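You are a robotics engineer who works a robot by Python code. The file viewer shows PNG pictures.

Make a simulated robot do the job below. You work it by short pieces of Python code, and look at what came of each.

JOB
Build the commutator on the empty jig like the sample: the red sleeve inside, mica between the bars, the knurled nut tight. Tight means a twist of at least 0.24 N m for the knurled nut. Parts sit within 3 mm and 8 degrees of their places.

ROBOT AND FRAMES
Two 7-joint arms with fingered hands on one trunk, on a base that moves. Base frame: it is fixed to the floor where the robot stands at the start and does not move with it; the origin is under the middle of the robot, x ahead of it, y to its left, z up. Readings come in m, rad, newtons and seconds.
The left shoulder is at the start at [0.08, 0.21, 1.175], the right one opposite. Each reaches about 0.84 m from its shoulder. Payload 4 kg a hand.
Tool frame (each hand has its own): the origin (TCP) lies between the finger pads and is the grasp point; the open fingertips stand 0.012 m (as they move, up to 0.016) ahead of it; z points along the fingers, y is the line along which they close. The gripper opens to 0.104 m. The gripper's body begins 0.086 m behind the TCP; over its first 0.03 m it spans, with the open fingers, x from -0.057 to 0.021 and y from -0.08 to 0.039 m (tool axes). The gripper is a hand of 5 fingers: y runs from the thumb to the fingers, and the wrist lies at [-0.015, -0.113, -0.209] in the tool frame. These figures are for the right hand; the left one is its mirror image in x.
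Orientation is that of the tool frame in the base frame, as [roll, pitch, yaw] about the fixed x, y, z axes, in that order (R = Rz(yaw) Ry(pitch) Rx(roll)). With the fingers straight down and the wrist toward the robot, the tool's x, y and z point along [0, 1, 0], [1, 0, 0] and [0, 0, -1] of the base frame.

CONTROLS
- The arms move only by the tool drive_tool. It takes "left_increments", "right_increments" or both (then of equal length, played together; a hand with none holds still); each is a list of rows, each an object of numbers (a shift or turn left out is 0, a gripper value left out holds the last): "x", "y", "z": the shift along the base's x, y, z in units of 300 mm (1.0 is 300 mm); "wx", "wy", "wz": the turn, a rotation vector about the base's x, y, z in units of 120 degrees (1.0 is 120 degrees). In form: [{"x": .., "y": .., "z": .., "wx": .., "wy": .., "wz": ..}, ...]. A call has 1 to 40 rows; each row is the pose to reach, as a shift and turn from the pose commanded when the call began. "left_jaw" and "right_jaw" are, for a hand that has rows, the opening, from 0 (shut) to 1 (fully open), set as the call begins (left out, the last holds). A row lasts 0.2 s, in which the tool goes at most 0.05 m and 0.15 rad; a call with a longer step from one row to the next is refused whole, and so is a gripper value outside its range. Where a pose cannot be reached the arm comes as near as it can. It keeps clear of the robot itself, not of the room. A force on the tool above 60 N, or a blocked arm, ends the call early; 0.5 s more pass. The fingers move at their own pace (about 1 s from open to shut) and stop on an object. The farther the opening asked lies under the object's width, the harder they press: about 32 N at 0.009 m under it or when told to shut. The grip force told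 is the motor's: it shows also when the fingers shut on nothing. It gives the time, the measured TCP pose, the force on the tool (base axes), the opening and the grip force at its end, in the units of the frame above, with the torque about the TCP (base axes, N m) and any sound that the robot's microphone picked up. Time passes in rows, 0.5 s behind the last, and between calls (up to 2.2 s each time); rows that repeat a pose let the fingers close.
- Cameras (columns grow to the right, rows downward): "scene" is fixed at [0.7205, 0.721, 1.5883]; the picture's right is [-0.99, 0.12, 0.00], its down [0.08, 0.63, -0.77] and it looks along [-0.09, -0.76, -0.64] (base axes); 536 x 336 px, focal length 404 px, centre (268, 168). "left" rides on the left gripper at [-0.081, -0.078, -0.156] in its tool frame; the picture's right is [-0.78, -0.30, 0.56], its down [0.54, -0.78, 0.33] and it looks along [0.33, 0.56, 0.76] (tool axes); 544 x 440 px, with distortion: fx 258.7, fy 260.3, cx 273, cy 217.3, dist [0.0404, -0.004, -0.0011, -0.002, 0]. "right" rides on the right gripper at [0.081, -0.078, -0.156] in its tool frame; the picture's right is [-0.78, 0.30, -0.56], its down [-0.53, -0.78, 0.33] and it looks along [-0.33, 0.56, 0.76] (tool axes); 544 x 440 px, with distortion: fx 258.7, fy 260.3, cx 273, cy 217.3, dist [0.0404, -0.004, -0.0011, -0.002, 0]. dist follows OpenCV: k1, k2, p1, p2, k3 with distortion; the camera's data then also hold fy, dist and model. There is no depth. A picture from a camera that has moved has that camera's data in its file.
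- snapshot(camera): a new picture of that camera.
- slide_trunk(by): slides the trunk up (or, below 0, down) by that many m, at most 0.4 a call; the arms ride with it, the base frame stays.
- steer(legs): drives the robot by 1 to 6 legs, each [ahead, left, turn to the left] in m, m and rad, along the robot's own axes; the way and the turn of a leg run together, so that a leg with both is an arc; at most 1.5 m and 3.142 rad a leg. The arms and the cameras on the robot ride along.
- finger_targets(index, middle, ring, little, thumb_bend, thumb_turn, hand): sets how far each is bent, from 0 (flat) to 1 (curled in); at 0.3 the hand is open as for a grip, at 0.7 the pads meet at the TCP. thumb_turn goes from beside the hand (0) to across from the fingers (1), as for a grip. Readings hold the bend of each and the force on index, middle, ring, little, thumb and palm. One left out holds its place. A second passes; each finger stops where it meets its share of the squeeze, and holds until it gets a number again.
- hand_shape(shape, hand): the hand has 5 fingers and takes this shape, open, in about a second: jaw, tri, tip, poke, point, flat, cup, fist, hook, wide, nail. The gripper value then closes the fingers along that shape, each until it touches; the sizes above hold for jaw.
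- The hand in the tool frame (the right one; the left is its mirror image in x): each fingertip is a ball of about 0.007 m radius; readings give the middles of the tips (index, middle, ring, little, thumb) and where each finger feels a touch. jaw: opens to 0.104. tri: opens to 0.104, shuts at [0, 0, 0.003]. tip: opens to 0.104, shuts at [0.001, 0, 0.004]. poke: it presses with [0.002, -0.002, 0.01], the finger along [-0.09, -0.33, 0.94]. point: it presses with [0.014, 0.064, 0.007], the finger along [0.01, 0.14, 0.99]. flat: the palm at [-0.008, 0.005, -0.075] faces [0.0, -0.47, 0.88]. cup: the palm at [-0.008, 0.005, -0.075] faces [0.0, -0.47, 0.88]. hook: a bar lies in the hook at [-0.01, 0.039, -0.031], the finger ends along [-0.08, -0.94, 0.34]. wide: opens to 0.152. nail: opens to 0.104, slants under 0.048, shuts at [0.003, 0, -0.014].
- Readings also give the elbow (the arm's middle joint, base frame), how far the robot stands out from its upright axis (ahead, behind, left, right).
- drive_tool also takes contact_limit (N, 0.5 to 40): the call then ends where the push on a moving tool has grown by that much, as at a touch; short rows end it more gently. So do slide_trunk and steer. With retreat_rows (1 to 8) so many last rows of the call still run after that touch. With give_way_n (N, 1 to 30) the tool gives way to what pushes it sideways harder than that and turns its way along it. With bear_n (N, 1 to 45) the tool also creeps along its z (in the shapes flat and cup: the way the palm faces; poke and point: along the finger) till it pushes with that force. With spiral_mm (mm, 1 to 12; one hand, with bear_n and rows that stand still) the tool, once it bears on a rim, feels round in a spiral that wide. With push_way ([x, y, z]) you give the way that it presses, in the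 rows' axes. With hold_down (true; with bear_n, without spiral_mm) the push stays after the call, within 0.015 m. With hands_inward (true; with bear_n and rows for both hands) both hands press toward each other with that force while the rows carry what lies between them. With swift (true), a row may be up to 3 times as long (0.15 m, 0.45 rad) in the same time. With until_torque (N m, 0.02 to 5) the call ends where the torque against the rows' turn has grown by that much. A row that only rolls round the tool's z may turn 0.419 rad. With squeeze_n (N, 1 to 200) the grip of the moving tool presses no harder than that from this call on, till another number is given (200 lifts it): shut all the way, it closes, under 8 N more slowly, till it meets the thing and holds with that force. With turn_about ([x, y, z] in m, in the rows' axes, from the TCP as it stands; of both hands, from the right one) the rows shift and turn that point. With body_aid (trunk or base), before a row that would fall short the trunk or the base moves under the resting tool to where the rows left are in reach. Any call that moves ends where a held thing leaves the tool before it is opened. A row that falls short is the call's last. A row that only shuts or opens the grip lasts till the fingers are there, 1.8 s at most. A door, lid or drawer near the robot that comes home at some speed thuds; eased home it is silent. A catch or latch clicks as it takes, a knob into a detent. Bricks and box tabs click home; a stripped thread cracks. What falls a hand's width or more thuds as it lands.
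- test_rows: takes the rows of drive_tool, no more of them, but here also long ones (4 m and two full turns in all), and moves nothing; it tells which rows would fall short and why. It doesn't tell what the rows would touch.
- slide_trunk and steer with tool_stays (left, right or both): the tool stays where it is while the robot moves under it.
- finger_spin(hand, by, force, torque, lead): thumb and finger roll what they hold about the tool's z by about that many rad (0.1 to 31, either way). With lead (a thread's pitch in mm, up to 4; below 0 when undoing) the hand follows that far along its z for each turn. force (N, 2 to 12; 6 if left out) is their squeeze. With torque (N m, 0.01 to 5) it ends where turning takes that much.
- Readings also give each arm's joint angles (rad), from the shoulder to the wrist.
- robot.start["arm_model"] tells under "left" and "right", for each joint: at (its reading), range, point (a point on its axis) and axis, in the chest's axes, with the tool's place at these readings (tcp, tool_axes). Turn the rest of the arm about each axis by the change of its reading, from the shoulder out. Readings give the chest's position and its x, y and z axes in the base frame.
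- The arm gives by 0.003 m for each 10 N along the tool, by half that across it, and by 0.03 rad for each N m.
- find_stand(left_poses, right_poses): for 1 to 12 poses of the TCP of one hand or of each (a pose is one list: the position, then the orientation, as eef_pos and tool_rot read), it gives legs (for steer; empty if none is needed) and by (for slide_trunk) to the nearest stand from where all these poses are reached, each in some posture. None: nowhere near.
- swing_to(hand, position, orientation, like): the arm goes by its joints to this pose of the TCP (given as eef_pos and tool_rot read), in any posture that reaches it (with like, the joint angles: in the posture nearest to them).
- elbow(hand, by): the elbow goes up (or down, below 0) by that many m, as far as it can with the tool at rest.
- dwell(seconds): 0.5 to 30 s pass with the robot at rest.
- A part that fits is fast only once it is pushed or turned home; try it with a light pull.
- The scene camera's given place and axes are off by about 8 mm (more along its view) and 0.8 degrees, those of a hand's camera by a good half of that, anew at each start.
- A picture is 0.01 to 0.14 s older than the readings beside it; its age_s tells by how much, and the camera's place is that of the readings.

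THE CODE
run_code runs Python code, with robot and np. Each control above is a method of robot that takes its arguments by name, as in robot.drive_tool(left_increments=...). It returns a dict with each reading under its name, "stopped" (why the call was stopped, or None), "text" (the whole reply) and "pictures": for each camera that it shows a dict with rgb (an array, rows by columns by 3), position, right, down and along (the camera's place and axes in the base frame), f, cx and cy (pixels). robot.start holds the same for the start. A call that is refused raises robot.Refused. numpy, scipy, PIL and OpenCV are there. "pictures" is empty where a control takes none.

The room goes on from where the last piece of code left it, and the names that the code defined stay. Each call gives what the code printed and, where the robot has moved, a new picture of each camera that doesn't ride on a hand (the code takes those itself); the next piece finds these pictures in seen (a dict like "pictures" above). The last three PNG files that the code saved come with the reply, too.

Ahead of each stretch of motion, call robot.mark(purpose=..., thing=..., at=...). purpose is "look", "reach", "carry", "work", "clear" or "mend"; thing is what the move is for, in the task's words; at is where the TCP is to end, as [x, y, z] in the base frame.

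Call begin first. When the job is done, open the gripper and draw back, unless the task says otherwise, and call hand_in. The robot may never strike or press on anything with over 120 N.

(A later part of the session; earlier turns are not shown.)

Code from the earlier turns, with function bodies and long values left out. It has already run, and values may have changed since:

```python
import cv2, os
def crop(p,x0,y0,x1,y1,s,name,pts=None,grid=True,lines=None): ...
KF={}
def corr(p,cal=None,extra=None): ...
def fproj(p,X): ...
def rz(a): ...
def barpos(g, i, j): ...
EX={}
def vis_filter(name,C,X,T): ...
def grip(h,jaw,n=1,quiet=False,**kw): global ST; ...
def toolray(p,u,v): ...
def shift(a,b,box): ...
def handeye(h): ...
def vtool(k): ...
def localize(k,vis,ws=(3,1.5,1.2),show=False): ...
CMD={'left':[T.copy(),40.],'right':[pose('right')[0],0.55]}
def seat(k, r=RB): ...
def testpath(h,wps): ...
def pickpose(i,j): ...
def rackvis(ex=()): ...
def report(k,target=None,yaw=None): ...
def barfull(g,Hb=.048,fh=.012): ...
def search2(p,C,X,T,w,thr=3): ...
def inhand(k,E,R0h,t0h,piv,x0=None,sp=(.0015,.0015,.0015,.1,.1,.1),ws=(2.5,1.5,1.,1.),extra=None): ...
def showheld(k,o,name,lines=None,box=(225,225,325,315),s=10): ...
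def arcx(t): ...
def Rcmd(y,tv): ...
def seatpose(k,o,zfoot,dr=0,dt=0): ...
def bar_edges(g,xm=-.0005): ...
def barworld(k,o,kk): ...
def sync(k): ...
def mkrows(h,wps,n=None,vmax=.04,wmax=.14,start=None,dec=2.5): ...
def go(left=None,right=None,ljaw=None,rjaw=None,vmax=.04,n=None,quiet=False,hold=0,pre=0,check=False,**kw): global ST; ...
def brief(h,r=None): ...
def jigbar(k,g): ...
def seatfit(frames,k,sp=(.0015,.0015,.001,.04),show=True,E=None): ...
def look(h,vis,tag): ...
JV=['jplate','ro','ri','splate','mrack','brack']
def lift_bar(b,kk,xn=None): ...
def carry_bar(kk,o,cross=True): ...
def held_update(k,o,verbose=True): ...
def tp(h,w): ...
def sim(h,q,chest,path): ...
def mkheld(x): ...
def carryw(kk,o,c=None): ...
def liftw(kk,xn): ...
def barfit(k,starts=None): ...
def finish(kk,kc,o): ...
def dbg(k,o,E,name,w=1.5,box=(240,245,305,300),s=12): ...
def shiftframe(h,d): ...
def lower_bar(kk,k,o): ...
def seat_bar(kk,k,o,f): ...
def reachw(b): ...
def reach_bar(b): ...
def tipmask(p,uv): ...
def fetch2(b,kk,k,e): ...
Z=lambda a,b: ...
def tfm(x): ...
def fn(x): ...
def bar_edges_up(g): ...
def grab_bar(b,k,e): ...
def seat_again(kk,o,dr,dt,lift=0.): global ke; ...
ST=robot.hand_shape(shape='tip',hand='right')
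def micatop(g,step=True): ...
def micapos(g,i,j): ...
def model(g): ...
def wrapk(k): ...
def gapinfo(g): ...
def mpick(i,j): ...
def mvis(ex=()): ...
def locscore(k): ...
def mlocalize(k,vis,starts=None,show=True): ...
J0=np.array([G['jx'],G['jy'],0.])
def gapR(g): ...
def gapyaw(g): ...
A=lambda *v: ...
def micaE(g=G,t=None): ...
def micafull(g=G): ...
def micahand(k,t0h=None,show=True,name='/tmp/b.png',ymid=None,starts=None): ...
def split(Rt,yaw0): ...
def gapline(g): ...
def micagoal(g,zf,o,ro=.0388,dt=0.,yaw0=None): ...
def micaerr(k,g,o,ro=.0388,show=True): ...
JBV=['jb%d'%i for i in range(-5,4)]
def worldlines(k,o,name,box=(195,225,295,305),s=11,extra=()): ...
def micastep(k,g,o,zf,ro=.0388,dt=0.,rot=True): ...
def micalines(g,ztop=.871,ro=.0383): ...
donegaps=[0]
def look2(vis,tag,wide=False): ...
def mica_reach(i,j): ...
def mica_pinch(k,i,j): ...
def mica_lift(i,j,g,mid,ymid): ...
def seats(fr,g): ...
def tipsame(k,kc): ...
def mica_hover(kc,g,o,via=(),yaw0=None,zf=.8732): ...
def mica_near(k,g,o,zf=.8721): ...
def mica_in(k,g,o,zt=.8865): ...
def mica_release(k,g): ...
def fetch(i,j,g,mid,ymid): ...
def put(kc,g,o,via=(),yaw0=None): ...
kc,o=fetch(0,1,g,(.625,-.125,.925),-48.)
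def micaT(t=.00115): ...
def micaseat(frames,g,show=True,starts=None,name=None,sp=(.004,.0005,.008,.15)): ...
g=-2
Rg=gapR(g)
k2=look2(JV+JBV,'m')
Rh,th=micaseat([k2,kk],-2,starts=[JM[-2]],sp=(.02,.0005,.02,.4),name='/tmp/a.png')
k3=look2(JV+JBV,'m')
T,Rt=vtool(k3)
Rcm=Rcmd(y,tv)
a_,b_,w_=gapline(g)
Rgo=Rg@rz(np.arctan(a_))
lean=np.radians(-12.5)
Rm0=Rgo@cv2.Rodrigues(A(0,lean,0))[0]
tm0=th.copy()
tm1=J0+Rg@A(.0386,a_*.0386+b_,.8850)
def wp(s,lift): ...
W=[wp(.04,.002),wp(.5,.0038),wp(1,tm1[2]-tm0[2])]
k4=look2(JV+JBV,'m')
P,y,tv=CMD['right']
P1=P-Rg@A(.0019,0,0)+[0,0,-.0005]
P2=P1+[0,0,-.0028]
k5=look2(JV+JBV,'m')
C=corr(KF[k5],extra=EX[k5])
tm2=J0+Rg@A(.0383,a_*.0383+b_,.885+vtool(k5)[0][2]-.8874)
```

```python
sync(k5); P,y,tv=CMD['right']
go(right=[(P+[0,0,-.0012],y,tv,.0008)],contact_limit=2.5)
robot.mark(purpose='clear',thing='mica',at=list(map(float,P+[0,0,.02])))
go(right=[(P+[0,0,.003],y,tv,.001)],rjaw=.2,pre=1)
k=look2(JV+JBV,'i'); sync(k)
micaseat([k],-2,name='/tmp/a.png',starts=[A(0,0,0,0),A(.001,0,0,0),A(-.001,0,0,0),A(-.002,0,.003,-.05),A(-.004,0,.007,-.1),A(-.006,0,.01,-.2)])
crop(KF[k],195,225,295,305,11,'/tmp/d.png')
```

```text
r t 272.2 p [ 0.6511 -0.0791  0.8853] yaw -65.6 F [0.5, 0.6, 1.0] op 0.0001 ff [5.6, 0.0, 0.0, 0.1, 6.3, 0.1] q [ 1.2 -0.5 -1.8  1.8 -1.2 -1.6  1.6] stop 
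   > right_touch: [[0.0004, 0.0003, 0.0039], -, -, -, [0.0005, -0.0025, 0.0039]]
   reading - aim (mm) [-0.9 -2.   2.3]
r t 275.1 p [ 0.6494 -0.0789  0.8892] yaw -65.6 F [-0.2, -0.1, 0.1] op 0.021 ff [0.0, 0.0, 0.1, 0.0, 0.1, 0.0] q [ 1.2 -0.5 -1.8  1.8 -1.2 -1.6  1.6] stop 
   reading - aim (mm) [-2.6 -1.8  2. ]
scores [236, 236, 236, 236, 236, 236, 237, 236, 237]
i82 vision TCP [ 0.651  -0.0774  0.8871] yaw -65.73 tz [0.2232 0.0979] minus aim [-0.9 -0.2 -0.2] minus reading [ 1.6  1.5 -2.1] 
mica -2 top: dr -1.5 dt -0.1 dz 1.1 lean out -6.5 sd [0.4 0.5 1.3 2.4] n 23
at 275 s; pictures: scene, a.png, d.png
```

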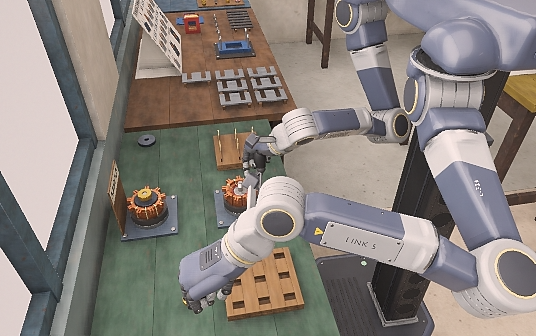

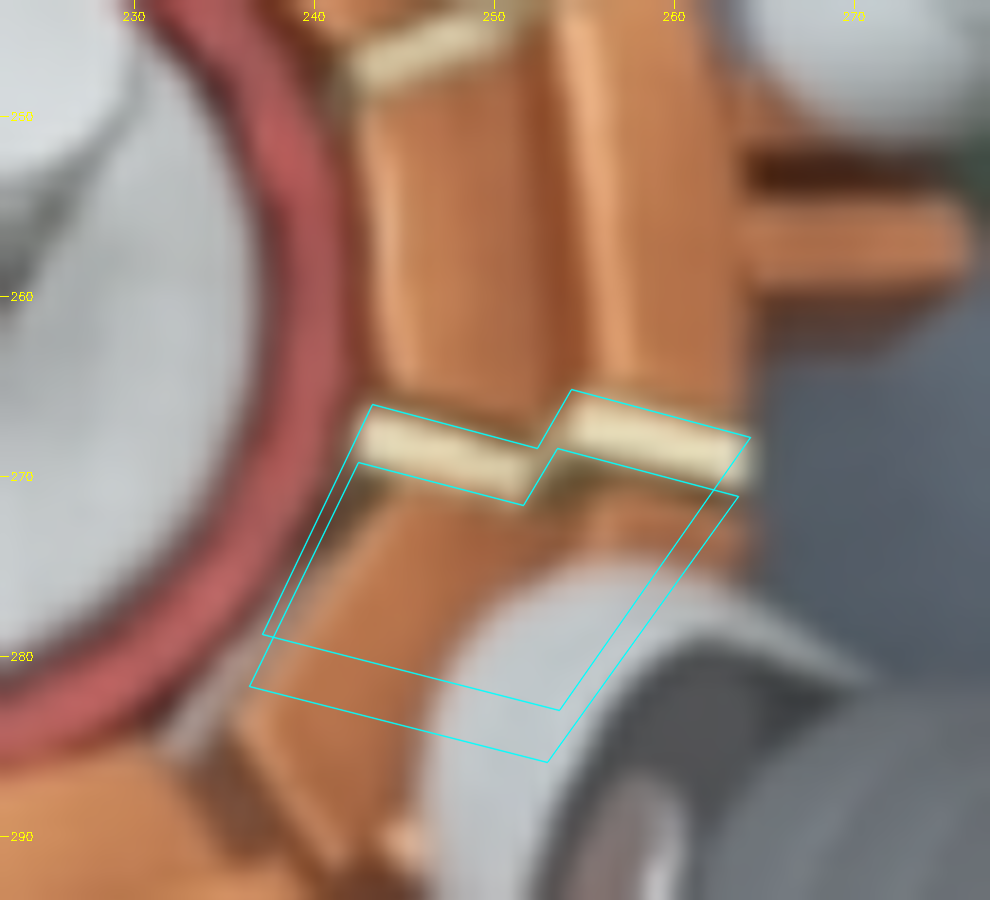

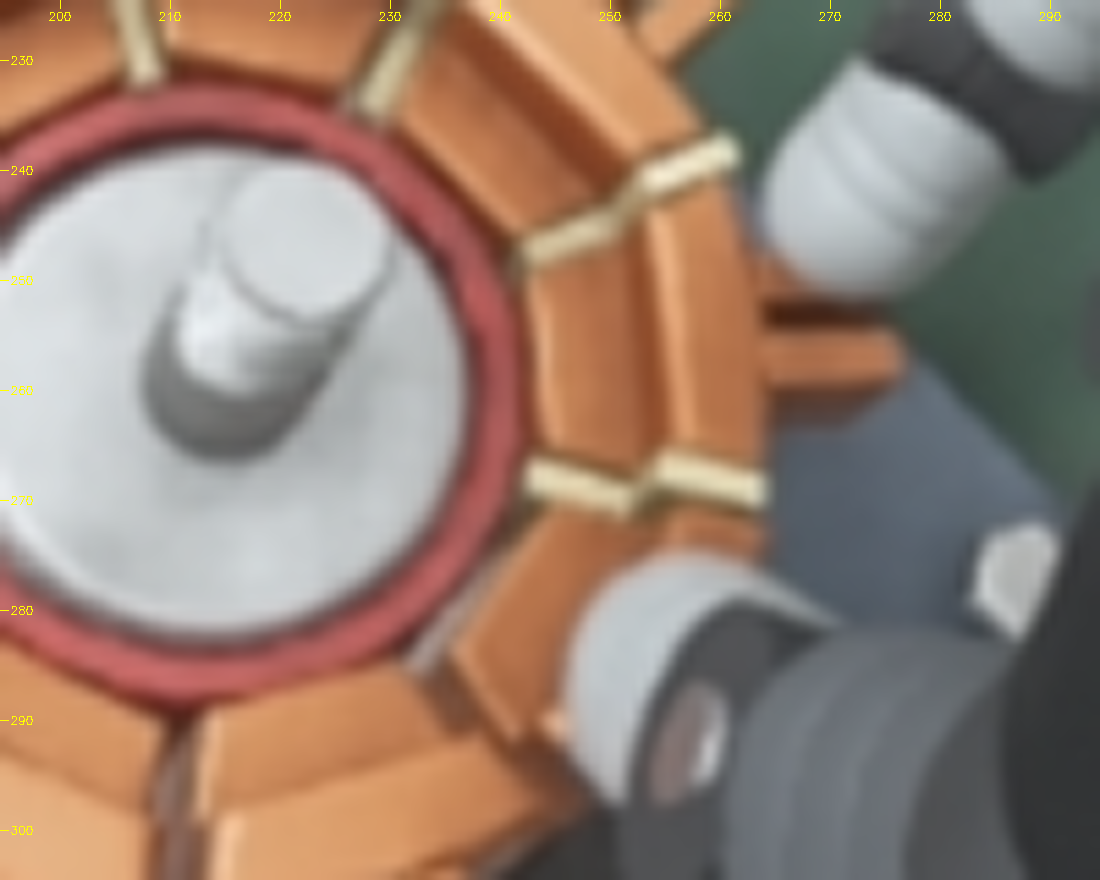

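```python
MXC=-.0048; MZG=-.0013
_mh=micahand
def micahand(k,**kw):
    tips=KF[k]['tips']; ym=(tips[0]+tips[4])[1]/2+.0002
    return _mh(k,t0h=A(MXC+.0004,ym,-MZG-.0007),**kw)
def mica_in(k,g,o,zt):
    sync(k); P1,y,tv=micastep(k,g,o,.8713,rot=False)
    P2=P1+[0,0,-.005]; P3=P1-gapR(g)@A(.0006,0,0); P3[2]=zt
    go(right=[(P1,y,tv,.0006),(P2,y,tv,.0016),(P3+[0,0,.003],y,tv,.0045),(P3,y,tv,.0015)],contact_limit=2.5)
    k=look2(JV+JBV,'i'); same=tipsame(k,kc); e,rv=micaerr(k,g,o); worldlines(k,o,'/tmp/c.png'); return k,e[2]<.8445 and e[0]<.0004
def mica_release(k,g):
    sync(k); P,y,tv=CMD['right']
    robot.mark(purpose='clear',thing='mica',at=list(map(float,P+[0,0,.02])))
    go(right=[(P+[0,0,.003],y,tv,.002)],rjaw=.2,pre=1)
    k=look2(JV+JBV,'i'); sync(k); donegaps.append(g)
    micaseat([k],g,name='/tmp/d.png',starts=[A(0,0,0,0),A(.001,0,0,0),A(-.001,0,0,0),A(-.002,0,.003,-.05),A(-.004,0,.007,-.1),A(-.006,0,.01,-.2)]); return k
def put(kc,g,o,via=(),yaw0=None):
    k,e=mica_hover(kc,g,o,via,yaw0)
    if not tipsame(k,kc): return k
    if abs(e[1])>.0005 or abs(e[0])>.001: k,e=mica_near(k,g,o)
    if not tipsame(k,kc) or abs(e[1])>.0009: return k
    k,okk=mica_in(k,g,o,zt=.8830+KF[kc]['tips'][4][2])
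    if okk: k=mica_release(k,g)
    print('done' if okk else 'NOT DONE'); return k
g=-3
kc,o=fetch(0,0,g,(.607,-.10,.928),-85.)
print(ST['right_elbow'])
micaseat([kc,k],-2)
```

```text
r t 279.0 p [ 0.6159 -0.3608  0.8536] yaw 2.5 F [0.3, -0.7, 0.0] op 0.021 ff [0.0, 0.1, 0.0, 0.0, 0.0, 0.0] q [ 1.  -0.2 -0.2  2.1  0.4 -1.4 -0.8] stop 
   reading - aim (mm) [-1.4 -0.6  0.3]
scores [81, 81, 81, 81, 81, 81, 81, 81, 81]
q83 vision TCP [ 0.6172 -0.3611  0.8537] yaw 2.57 tz [ 0.0009 -0.0036] minus aim [-0.  -0.9  0.4] minus reading [ 1.3 -0.3  0.1] 
minus target [-0.  -0.9  0.4]
r t 281.3 p [ 0.6179 -0.3609  0.8538] yaw 2.5 F [1.37, -0.29, 0.23] op 0.0 ff [7.6, 0.1, 0.1, 0.1, 6.0, 0.0] q [ 1.  -0.2 -0.2  2.1  0.4 -1.4 -0.8] stop 
   > right_touch: [[0.0017, -0.0012, 0.0042], -, -, -, [-0.0001, -0.0035, 0.0024]]
   reading - aim (mm) [ 0.6 -0.7  0.5]
[0.0015, 0.0032, 0.004] [0.0007, -0.0081, 0.0029] 5.5
r t 285.2 p [ 0.6073 -0.0999  0.9281] yaw -84.8 F [0.3, 0.6, 0.3] op 0.0 ff [7.1, 0.0, 0.1, 0.1, 7.0, 0.0] q [ 1.4 -0.9 -1.8  1.7 -1.6 -1.8  1.5] stop 
   > right_touch: [[0.0009, -0.0023, 0.0029], -, -, -, [0.0004, -0.0042, 0.0031]]
   reading - aim (mm) [0.3 0.1 0.1]
[0.0021, 0.002, 0.004] [-0.0001, -0.0097, 0.003] 6.2
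scores [362, 362, 362, 362, 361, 362, 362, 361, 361]
c84 vision TCP [ 0.6072 -0.0984  0.9279] yaw -85.00 tz [-0.0033 -0.0003] minus aim [ 0.2  1.6 -0.1] minus reading [-0.1  1.5 -0.2] 
score 0.74 shift [ 0.03  0.14 -0.44] rot [ -0.   -2.3 -10.5] sd [0.38 0.2  0.52 0.29 0.62 0.85] foot [ 1.8 -3.8 43.7] sd [0.29 0.23 0.52]
seat -3 top: dr -1.1 dt -0.2 dz -0.0 turn 0.3 n 28
seat -2 top: dr 0.4 dt -0.4 dz 0.1 turn 0.0 n 29
[0.2915, -0.0236, 1.0564]
mica -2 top: dr -1.3 dt 0.1 dz 0.5 lean out -5.7 sd [0.3 0.2 0.7 1.9] n 43
at 285 s; pictures: scene, a.png, b.png
```

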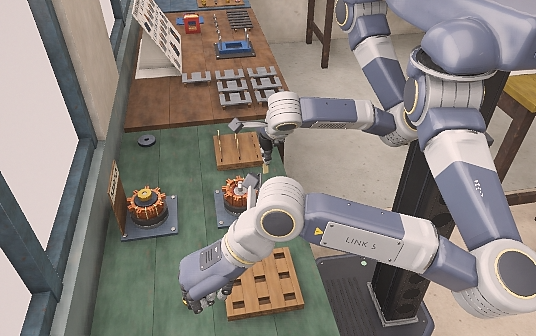

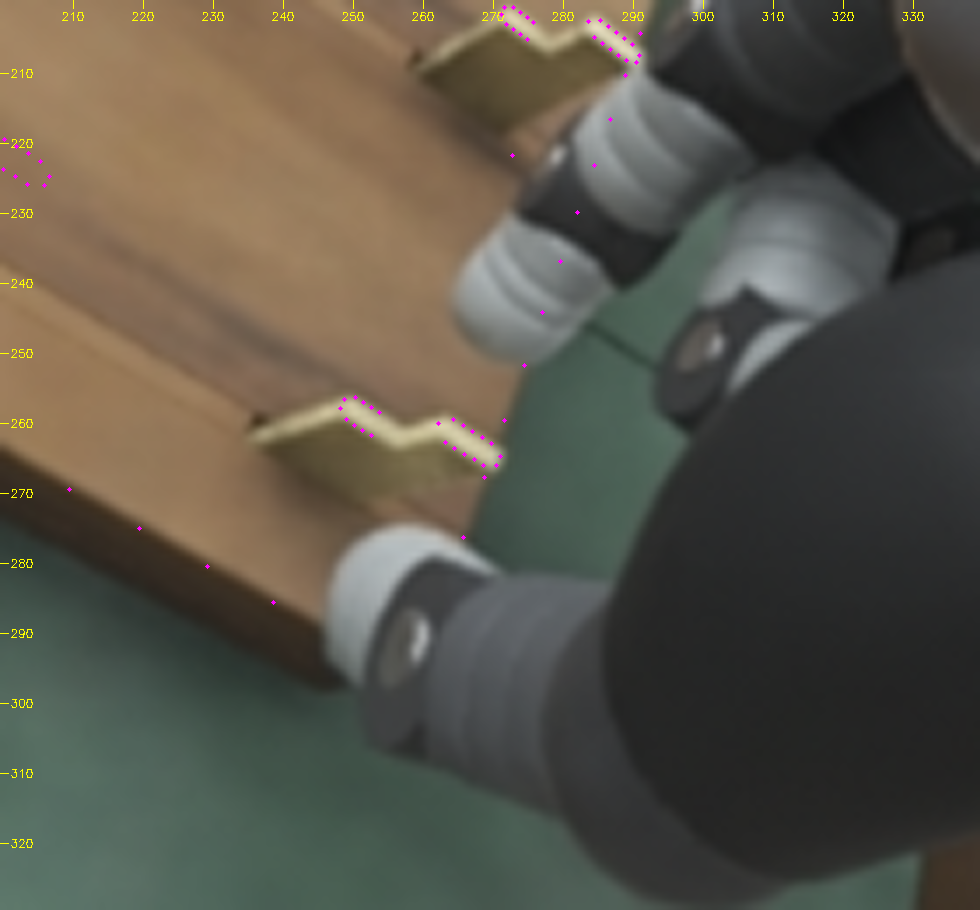

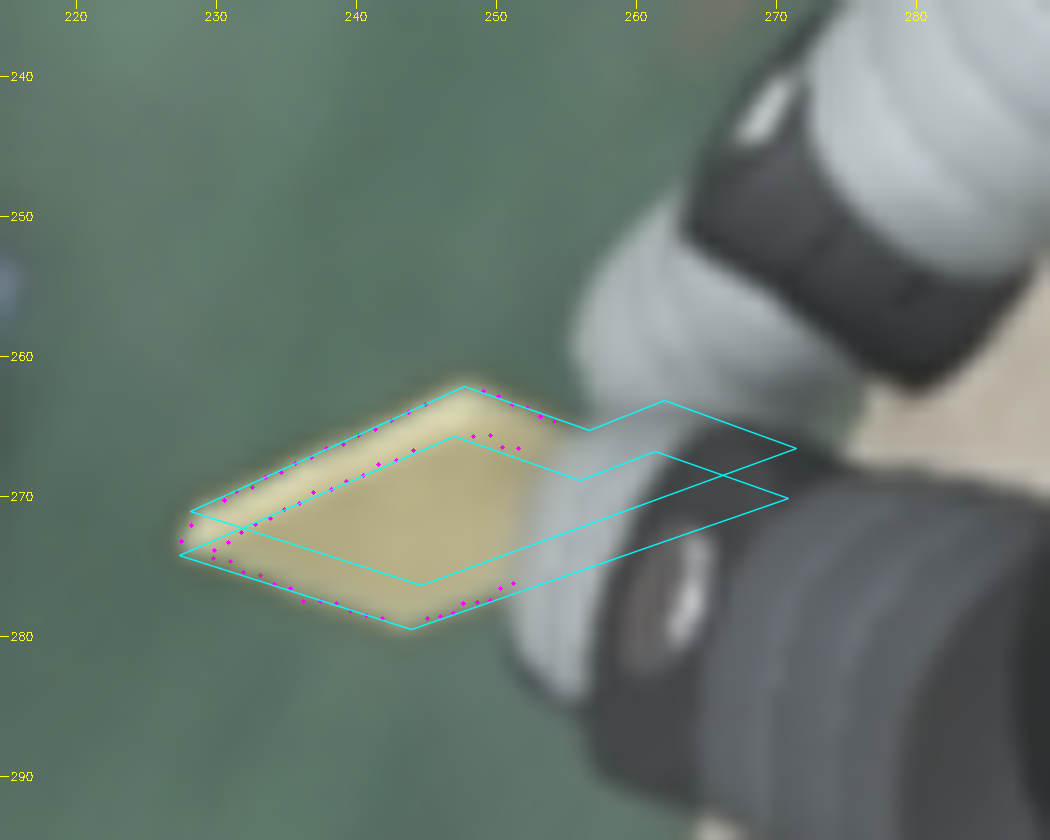

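```python
k=put(kc,g,o); print(ST['right_elbow'])
```

```text
r t 286.9 p [ 0.645  -0.0585  0.9169] yaw -107.9 F [0.6, -0.6, -0.2] op 0.0 ff [7.1, 0.0, 0.0, 0.1, 7.0, 0.0] q [ 1.7 -1.  -1.8  1.3 -1.6 -1.9  2. ] stop 
   > right_touch: [[0.0003, -0.0018, 0.0033], -, -, -, [0.0016, -0.004, 0.0027]]
   reading - aim (mm) [-0.  -0.8  0.1]
scores [300, 300, 300, 300, 300, 300, 296, 300, 300]
h85 vision TCP [ 0.6456 -0.0582  0.9171] yaw -107.81 tz [ 0.037  -0.0083] minus aim [ 0.5 -0.5  0.3] minus reading [0.6 0.3 0.2] 
gap -3 w [2.2 2.3 2.3] foot dr -0.53 dt 0.46 z 873.5 rot [ 0.  -0.1 -0.1]
r t 290.3 p [ 0.6443 -0.0594  0.8864] yaw -107.8 F [1.0, -0.4, 0.0] op 0.0 ff [7.0, 0.0, 0.0, 0.0, 7.2, 0.0] q [ 1.7 -1.  -1.7  1.3 -1.6 -1.8  2. ] stop 
   > right_touch: [[0.0011, -0.0015, 0.0028], -, -, -, [0.001, -0.0042, 0.0027]]
   reading - aim (mm) [-1.4 -1.6  0.4]
scores [245, 246, 246, 246, 246, 246, 189, 85, 246]
i86 vision TCP [ 0.6463 -0.0582  0.8855] yaw -107.76 tz [ 0.0364 -0.0071] minus aim [ 0.6 -0.4 -0.5] minus reading [ 2.   1.2 -0.9] 
gap -3 w [2.2 2.3 2.3] foot dr -1.19 dt 0.25 z 841.8 rot [-0.  -0.1 -0. ]
r t 292.3 p [ 0.6452 -0.0579  0.8901] yaw -107.8 F [-0.3, 0.1, 0.6] op 0.0195 ff [0.0, 0.0, 0.0, 0.1, 0.0, 0.0] q [ 1.7 -1.  -1.8  1.3 -1.6 -1.8  2. ] stop 
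   reading - aim (mm) [-1.1  0.3  1.6]
scores [256, 223, 255, 256, 256, 255, 90, 251, 256]
i87 vision TCP [ 0.6458 -0.0582  0.888 ] yaw -107.83 tz [ 0.038  -0.0076] minus aim [-0.5 -0.  -0.5] minus reading [ 0.6 -0.3 -2.1] 
mica -3 top: dr 0.2 dt 0.1 dz 0.3 lean out -0.7 sd [0.7 0.5 1.4 2.8] n 23
done
[0.3561, 0.0026, 1.0865]
at 292 s; pictures: scene, c.png, d.png
```

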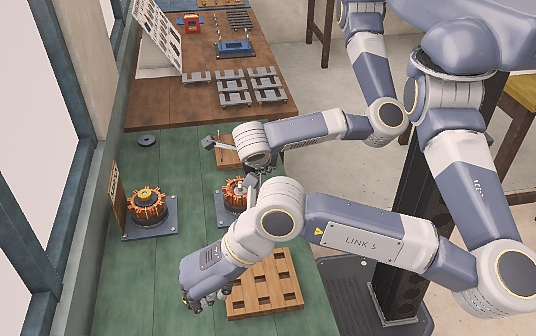

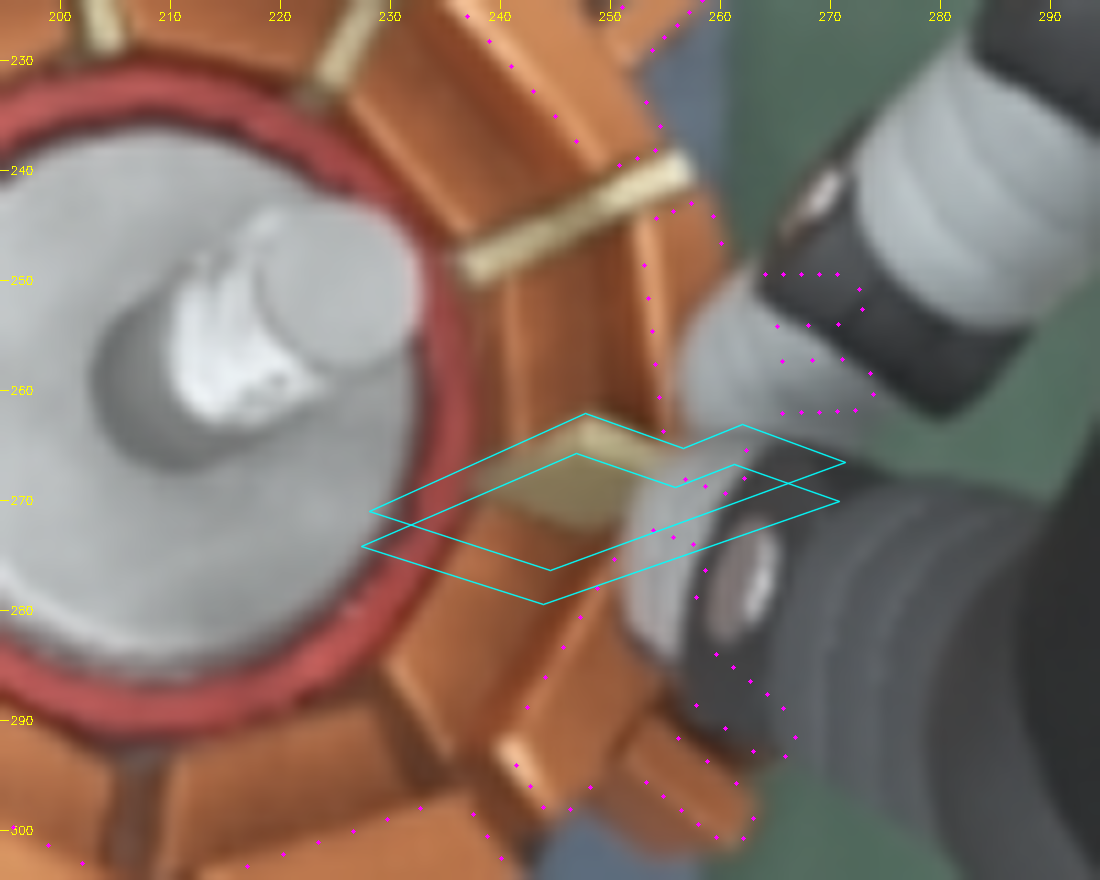

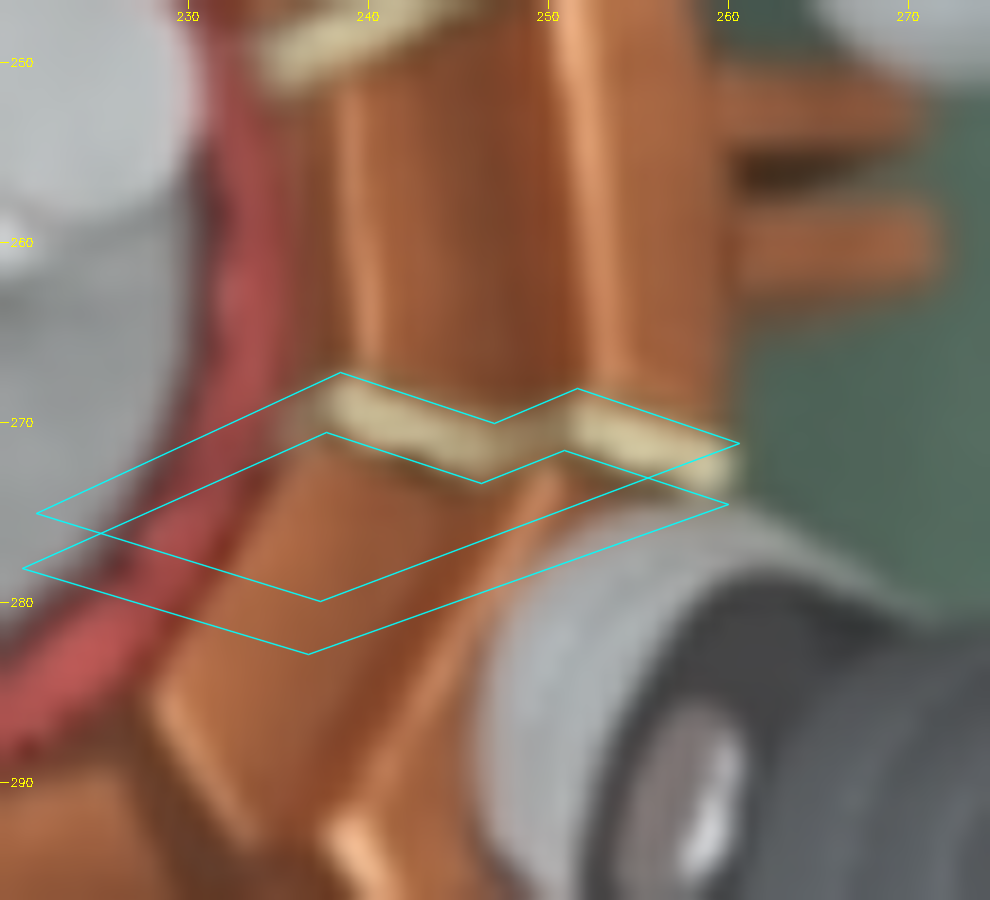

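```python
print([l for l in ST['text'].split('\n') if 'joints allow' in l]); print([ (j['range']) for j in robot.start['arm_model']['right']['joints']] if 'joints' in robot.start['arm_model']['right'] else robot.start['arm_model']['right'].keys())
for ex in (0,-6,-12):
    P,y,tv=micagoal(5,.8735,o,yaw0=-137.4)
    print(y+ex,tp('right',[(CMD['right'][0]+[0,0,.04],CMD['right'][1]),(P+[0,0,.01],y+ex,tv),(P-[0,0,.033],y+ex,tv)]))
```

```text
["right joints allow a turn about the tool's z of: [0.349, -1.047]"]
dict_keys(['at', 'range', 'point', 'axis', 'slides', 'tcp', 'tool_axes'])
-147.69221124848684 ['right hand would fall short: row 6, 7, 8, 9, 10, 11, 12 (row 6: joint 1, 2, 6 at its end (1 is at the shoulder); short by 0.003 m and 0.052 rad; another posture of the arm reaches the last pose; with body_aid the robot looks for a place from which the rows are in reach)']
-153.69221124848684 ['right hand would fall short: row 7, 8, 9, 10, 11, 12, 13 (row 7: joint 1, 2, 6 at its end (1 is at the shoulder); short by 0.006 m and 0.157 rad; another posture of the arm reaches the last pose; with body_aid the robot looks for a place from which the rows are in reach)']
-159.69221124848684 ['right hand would fall short: row 7, 8, 9, 10, 11, 12, 13, 14 (row 7: joint 1, 2, 6 at its end (1 is at the shoulder); short by 0.005 m and 0.157 rad; another posture of the arm reaches the last pose; with body_aid the robot looks for a place from which the rows are in reach)']
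at 292 s; pictures: scene
```

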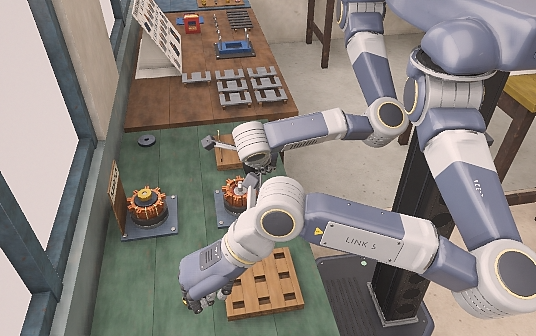

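```python
g=2
kc,o=fetch(1,1,g,(.76,-.095,.928),78.)
print(ST['right_elbow'])
```

```text
r t 297.6 p [ 0.6677 -0.3031  0.8545] yaw 2.5 F [-0.1, -1.0, 0.0] op 0.0195 ff [0.1, 0.1, 0.0, 0.1, 0.0, 0.0] q [ 1.3 -0.2 -0.8  2.   0.2 -1.3 -0.6] stop 
   reading - aim (mm) [-1.9 -0.2  1.2]
scores [55, 55, 56, 55, 55, 55, 55, 55, 55]
q88 vision TCP [ 0.6676 -0.3028  0.8545] yaw 2.57 tz [-0.0032 -0.0015] minus aim [-2.   0.1  1.2] minus reading [-0.1  0.3 -0. ] 
minus target [-2.   0.1  1.2]
r t 299.3 p [ 0.6705 -0.3048  0.8541] yaw 2.5 F [0.1, -0.04, -0.15] op 0.0 ff [6.4, 0.1, 0.1, 0.0, 6.2, 0.0] q [ 1.3 -0.2 -0.8  2.   0.2 -1.3 -0.6] stop 
   > right_touch: [[0.0007, 0.0019, 0.0046], -, -, -, [-0.0006, -0.0015, 0.0024]]
   reading - aim (mm) [ 0.9 -1.9  0.8]
[0.001, 0.0054, 0.0044] [0.0002, -0.0065, 0.0027] 5.8
r t 302.9 p [ 0.7605 -0.0967  0.9285] yaw 77.9 F [-0.6, -0.5, -0.6] op 0.0 ff [5.8, 0.0, 0.0, 0.0, 5.8, 0.1] q [ 0.5  0.8 -1.   1.5  1.1 -1.4 -0.8] stop 
   > right_touch: [[0.0014, 0.0007, 0.0037], -, -, -, [0.0012, -0.0007, 0.0026]]
   reading - aim (mm) [ 0.5 -1.7  0.5]
[0.0022, 0.0056, 0.0046] [0.0002, -0.0065, 0.0027] 5.7
scores [289, 289, 289, 289, 289, 289, 289, 289, 289]
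c89 vision TCP [ 0.7607 -0.0964  0.9276] yaw 77.98 tz [-0.0075 -0.0065] minus aim [ 0.7 -1.4 -0.4] minus reading [ 0.2  0.3 -0.9] 
score 0.75 shift [ 0.55  0.05 -0.25] rot [ 4.4 -0.8 -6.7] sd [0.35 0.17 0.45 0.28 0.6  0.84] foot [ 3.2 -3.5 43.8] sd [0.24 0.21 0.46]
seat 2 top: dr 0.1 dt 0.3 dz -0.1 turn -1.3 n 24
seat 3 top: dr 0.7 dt -0.3 dz -0.2 turn -0.7 n 25
[0.5177, -0.3643, 1.0287]
at 303 s; pictures: scene, a.png, b.png
```

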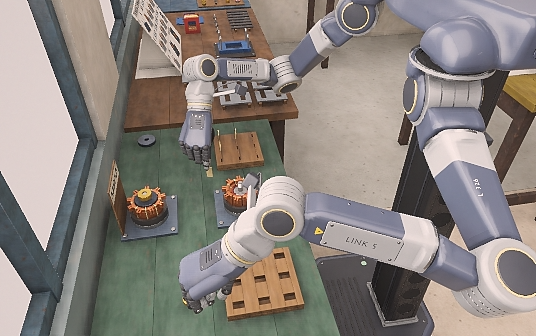

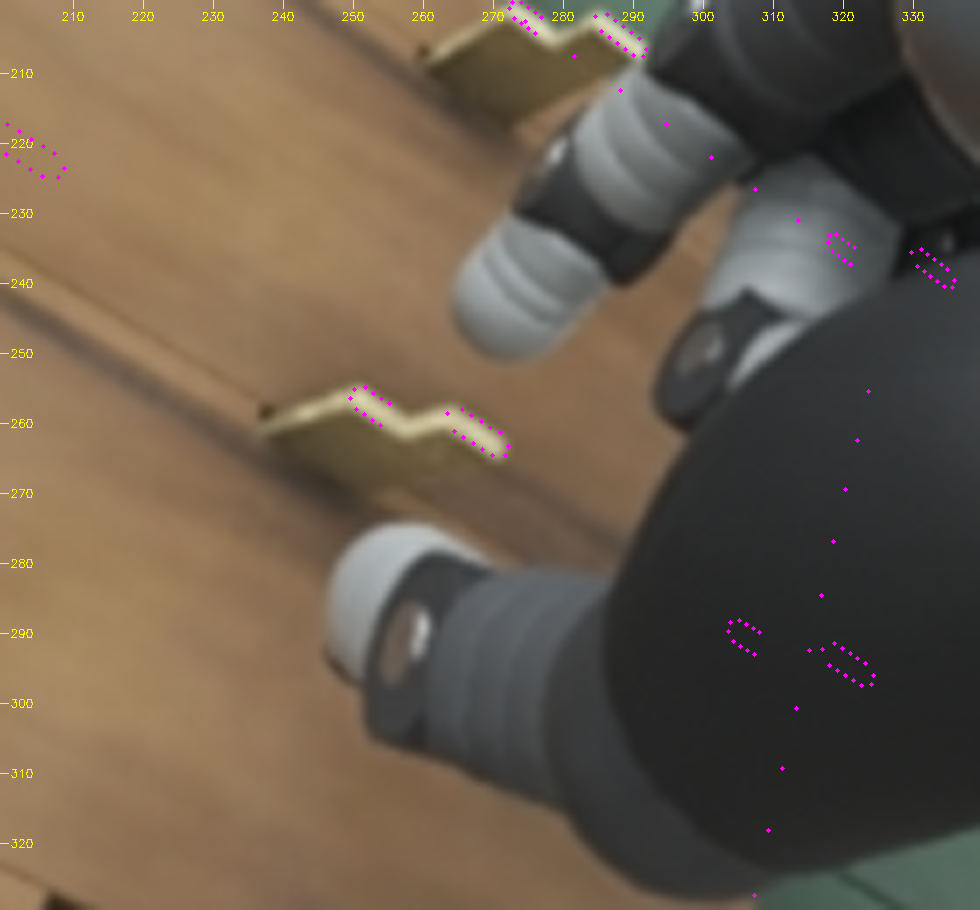

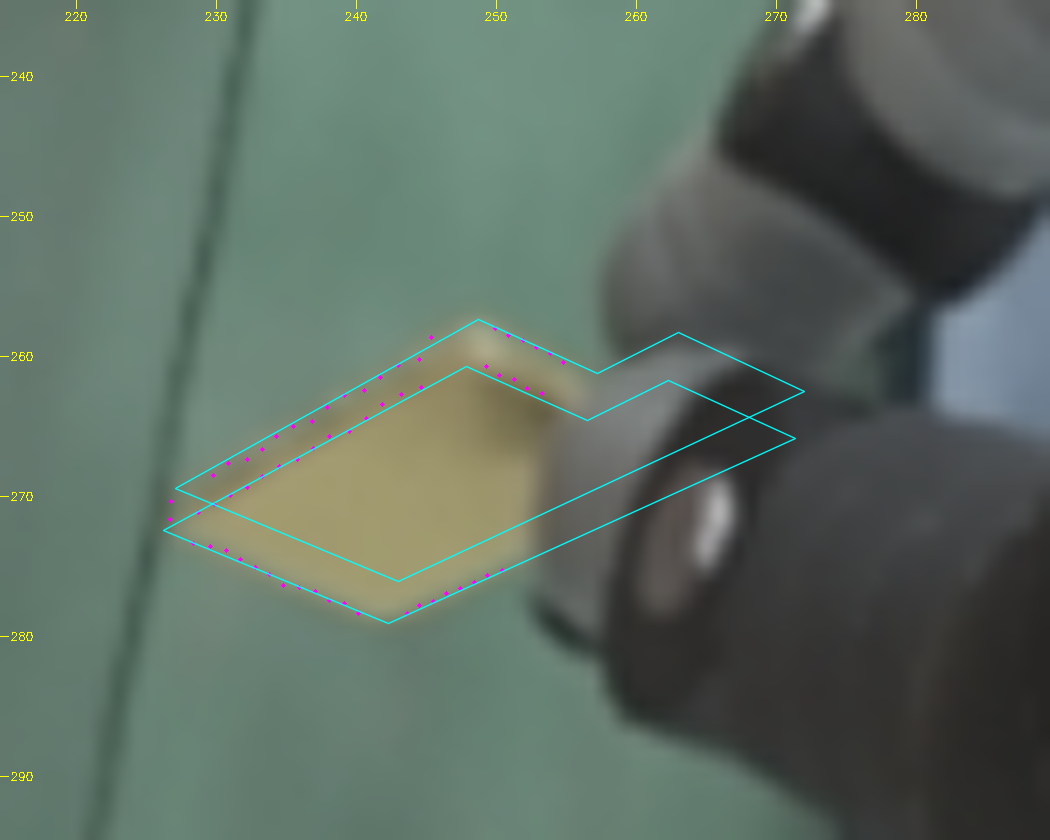

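```python
k=put(kc,g,o); print(ST['right_elbow'])
```

```text
r t 304.5 p [ 0.7138 -0.0512  0.9188] yaw 95.0 F [0.3, 0.8, 0.1] op 0.0 ff [5.8, 0.1, 0.1, 0.0, 5.9, 0.0] q [ 0.5  0.7 -1.   1.5  1.3 -1.5 -1. ] stop 
   > right_touch: [[0.0009, 0.0012, 0.0035], -, -, -, [0.0016, -0.0007, 0.0034]]
   reading - aim (mm) [-0.8  0.4  1.8]
scores [314, 314, 313, 313, 313, 314, 314, 314, 314]
h90 vision TCP [ 0.7146 -0.0519  0.9174] yaw 95.09 tz [-0.0291  0.0719] minus aim [ 0.1 -0.3  0.4] minus reading [ 0.8 -0.7 -1.4] 
gap 2 w [2.4 2.4 2.3] foot dr -0.17 dt -0.37 z 873.6 rot [-0.1  0.2  0.2]
r t 307.9 p [ 0.7145 -0.0517  0.8859] yaw 95.0 F [0.4, 0.1, -0.2] op 0.0 ff [5.8, 0.0, 0.1, 0.1, 5.9, 0.0] q [ 0.5  0.7 -1.1  1.4  1.2 -1.4 -1.1] stop 
   > right_touch: [[0.0011, 0.0011, 0.0042], -, -, -, [0.0008, -0.0005, 0.0024]]
   reading - aim (mm) [ 0.4 -0.1  0.2]
scores [263, 263, 263, 90, 259, 263, 264, 263, 263]
i91 vision TCP [ 0.7137 -0.0517  0.8852] yaw 95.02 tz [-0.0289  0.0715] minus aim [-0.4 -0.2 -0.5] minus reading [-0.8 -0.  -0.7] 
gap 2 w [2.4 2.4 2.3] foot dr -1.03 dt -0.09 z 841.4 rot [-0.1  0.2  0.2]
r t 310.2 p [ 0.7147 -0.0505  0.888 ] yaw 95.0 F [-0.9, 1.0, -0.1] op 0.0188 ff [0.0, 0.0, 0.0, 0.1, 0.1, 0.0] q [ 0.5  0.7 -1.   1.4  1.2 -1.4 -1.1] stop 
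   reading - aim (mm) [ 1.   1.2 -0.2]
scores [277, 274, 277, 88, 127, 277, 278, 277, 278]
i92 vision TCP [ 0.7145 -0.0517  0.888 ] yaw 95.03 tz [-0.0285  0.0723] minus aim [ 0.8  0.  -0.3] minus reading [-0.2 -1.2 -0. ] 
mica 2 top: dr 0.3 dt 0.0 dz 0.2 lean out 0.2 sd [0.5 0.5 1.1 2.6] n 20
done
[0.5034, -0.3466, 1.0135]
at 310 s; pictures: scene, c.png, d.png
```

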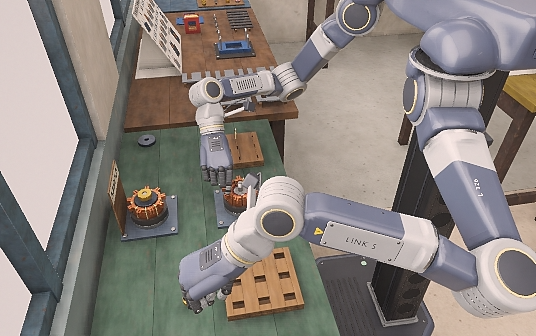

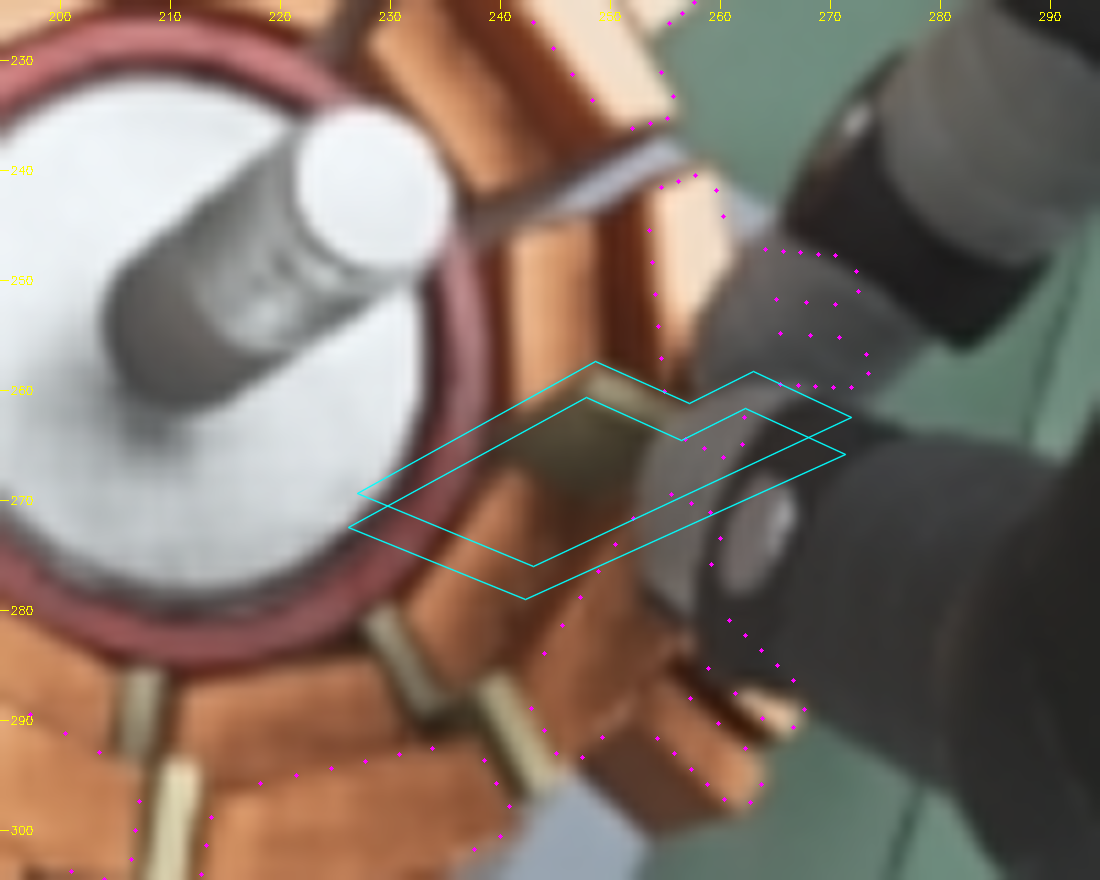

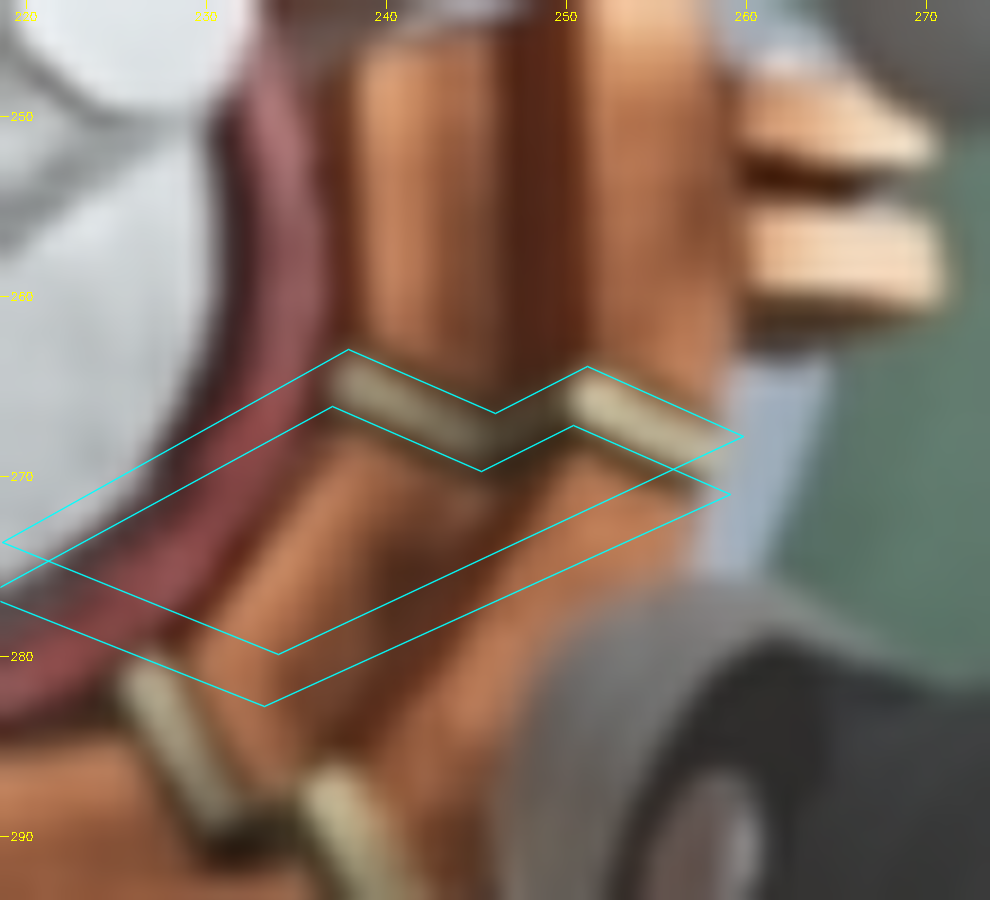

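```python
g=3
kc,o=fetch(2,1,g,(.755,-.045,.93),120.)
print(ST['right_elbow'])
```

```text
r t 314.8 p [ 0.7254 -0.3004  0.8544] yaw 2.8 F [-0.3, -0.3, 0.2] op 0.0188 ff [0.1, 0.0, 0.0, 0.0, 0.0, 0.0] q [ 1.2  0.1 -0.9  1.9  0.2 -1.3 -0.3] stop 
   reading - aim (mm) [1.  0.  1.1]
scores [79, 78, 78, 78, 78, 78, 78, 78, 78]
q93 vision TCP [ 0.7243 -0.2993  0.8545] yaw 2.81 tz [-0.0024 -0.0012] minus aim [-0.1  1.1  1.2] minus reading [-1.1  1.1  0.1] 
minus target [-0.1  1.1  1.2]
r t 316.5 p [ 0.7239 -0.3005  0.854 ] yaw 2.8 F [0.49, -0.05, -0.15] op 0.0 ff [6.7, 0.0, 0.0, 0.0, 5.9, 0.1] q [ 1.2  0.1 -0.9  1.9  0.2 -1.3 -0.3] stop 
   > right_touch: [[0.0018, -0.0001, 0.0053], -, -, -, [0.0001, -0.0016, 0.0015]]
   reading - aim (mm) [-0.5 -0.1  0.7]
[0.0017, 0.0052, 0.0042] [0.0004, -0.0072, 0.0025] 6.3
r t 321.0 p [ 0.7547 -0.0451  0.9297] yaw 119.8 F [0.3, -0.3, -0.4] op 0.0 ff [5.9, 0.0, 0.1, 0.1, 5.9, 0.0] q [ 0.2  1.  -1.   1.1  1.4 -1.6 -1.4] stop 
   > right_touch: [[0.0012, 0.0009, 0.004], -, -, -, [0.0001, -0.0018, 0.0041]]
   reading - aim (mm) [-0.3 -0.1 -0.3]
[0.0022, 0.0046, 0.0056] [0.0009, -0.0067, 0.0031] 5.9
scores [279, 280, 279, 280, 279, 279, 280, 280, 279]
c94 vision TCP [ 0.7557 -0.0454  0.928 ] yaw 119.88 tz [0.0011 0.0018] minus aim [ 0.7 -0.4 -2. ] minus reading [ 1.  -0.3 -1.7] 
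score 0.49 shift [-0.77  0.03  0.24] rot [ 2.8 -1.7 -7. ] sd [0.37 0.18 0.49 0.31 0.69 1.18] foot [ 1.3 -2.9 44.3] sd [0.3  0.21 0.49]
seat 3 top: dr 0.7 dt -0.2 dz -0.2 turn -1.2 n 28
seat -5 top: dr 0.4 dt -0.5 dz 0.1 turn -1.7 n 31
[0.5876, -0.3168, 1.0835]
at 321 s; pictures: scene, a.png, b.png
```

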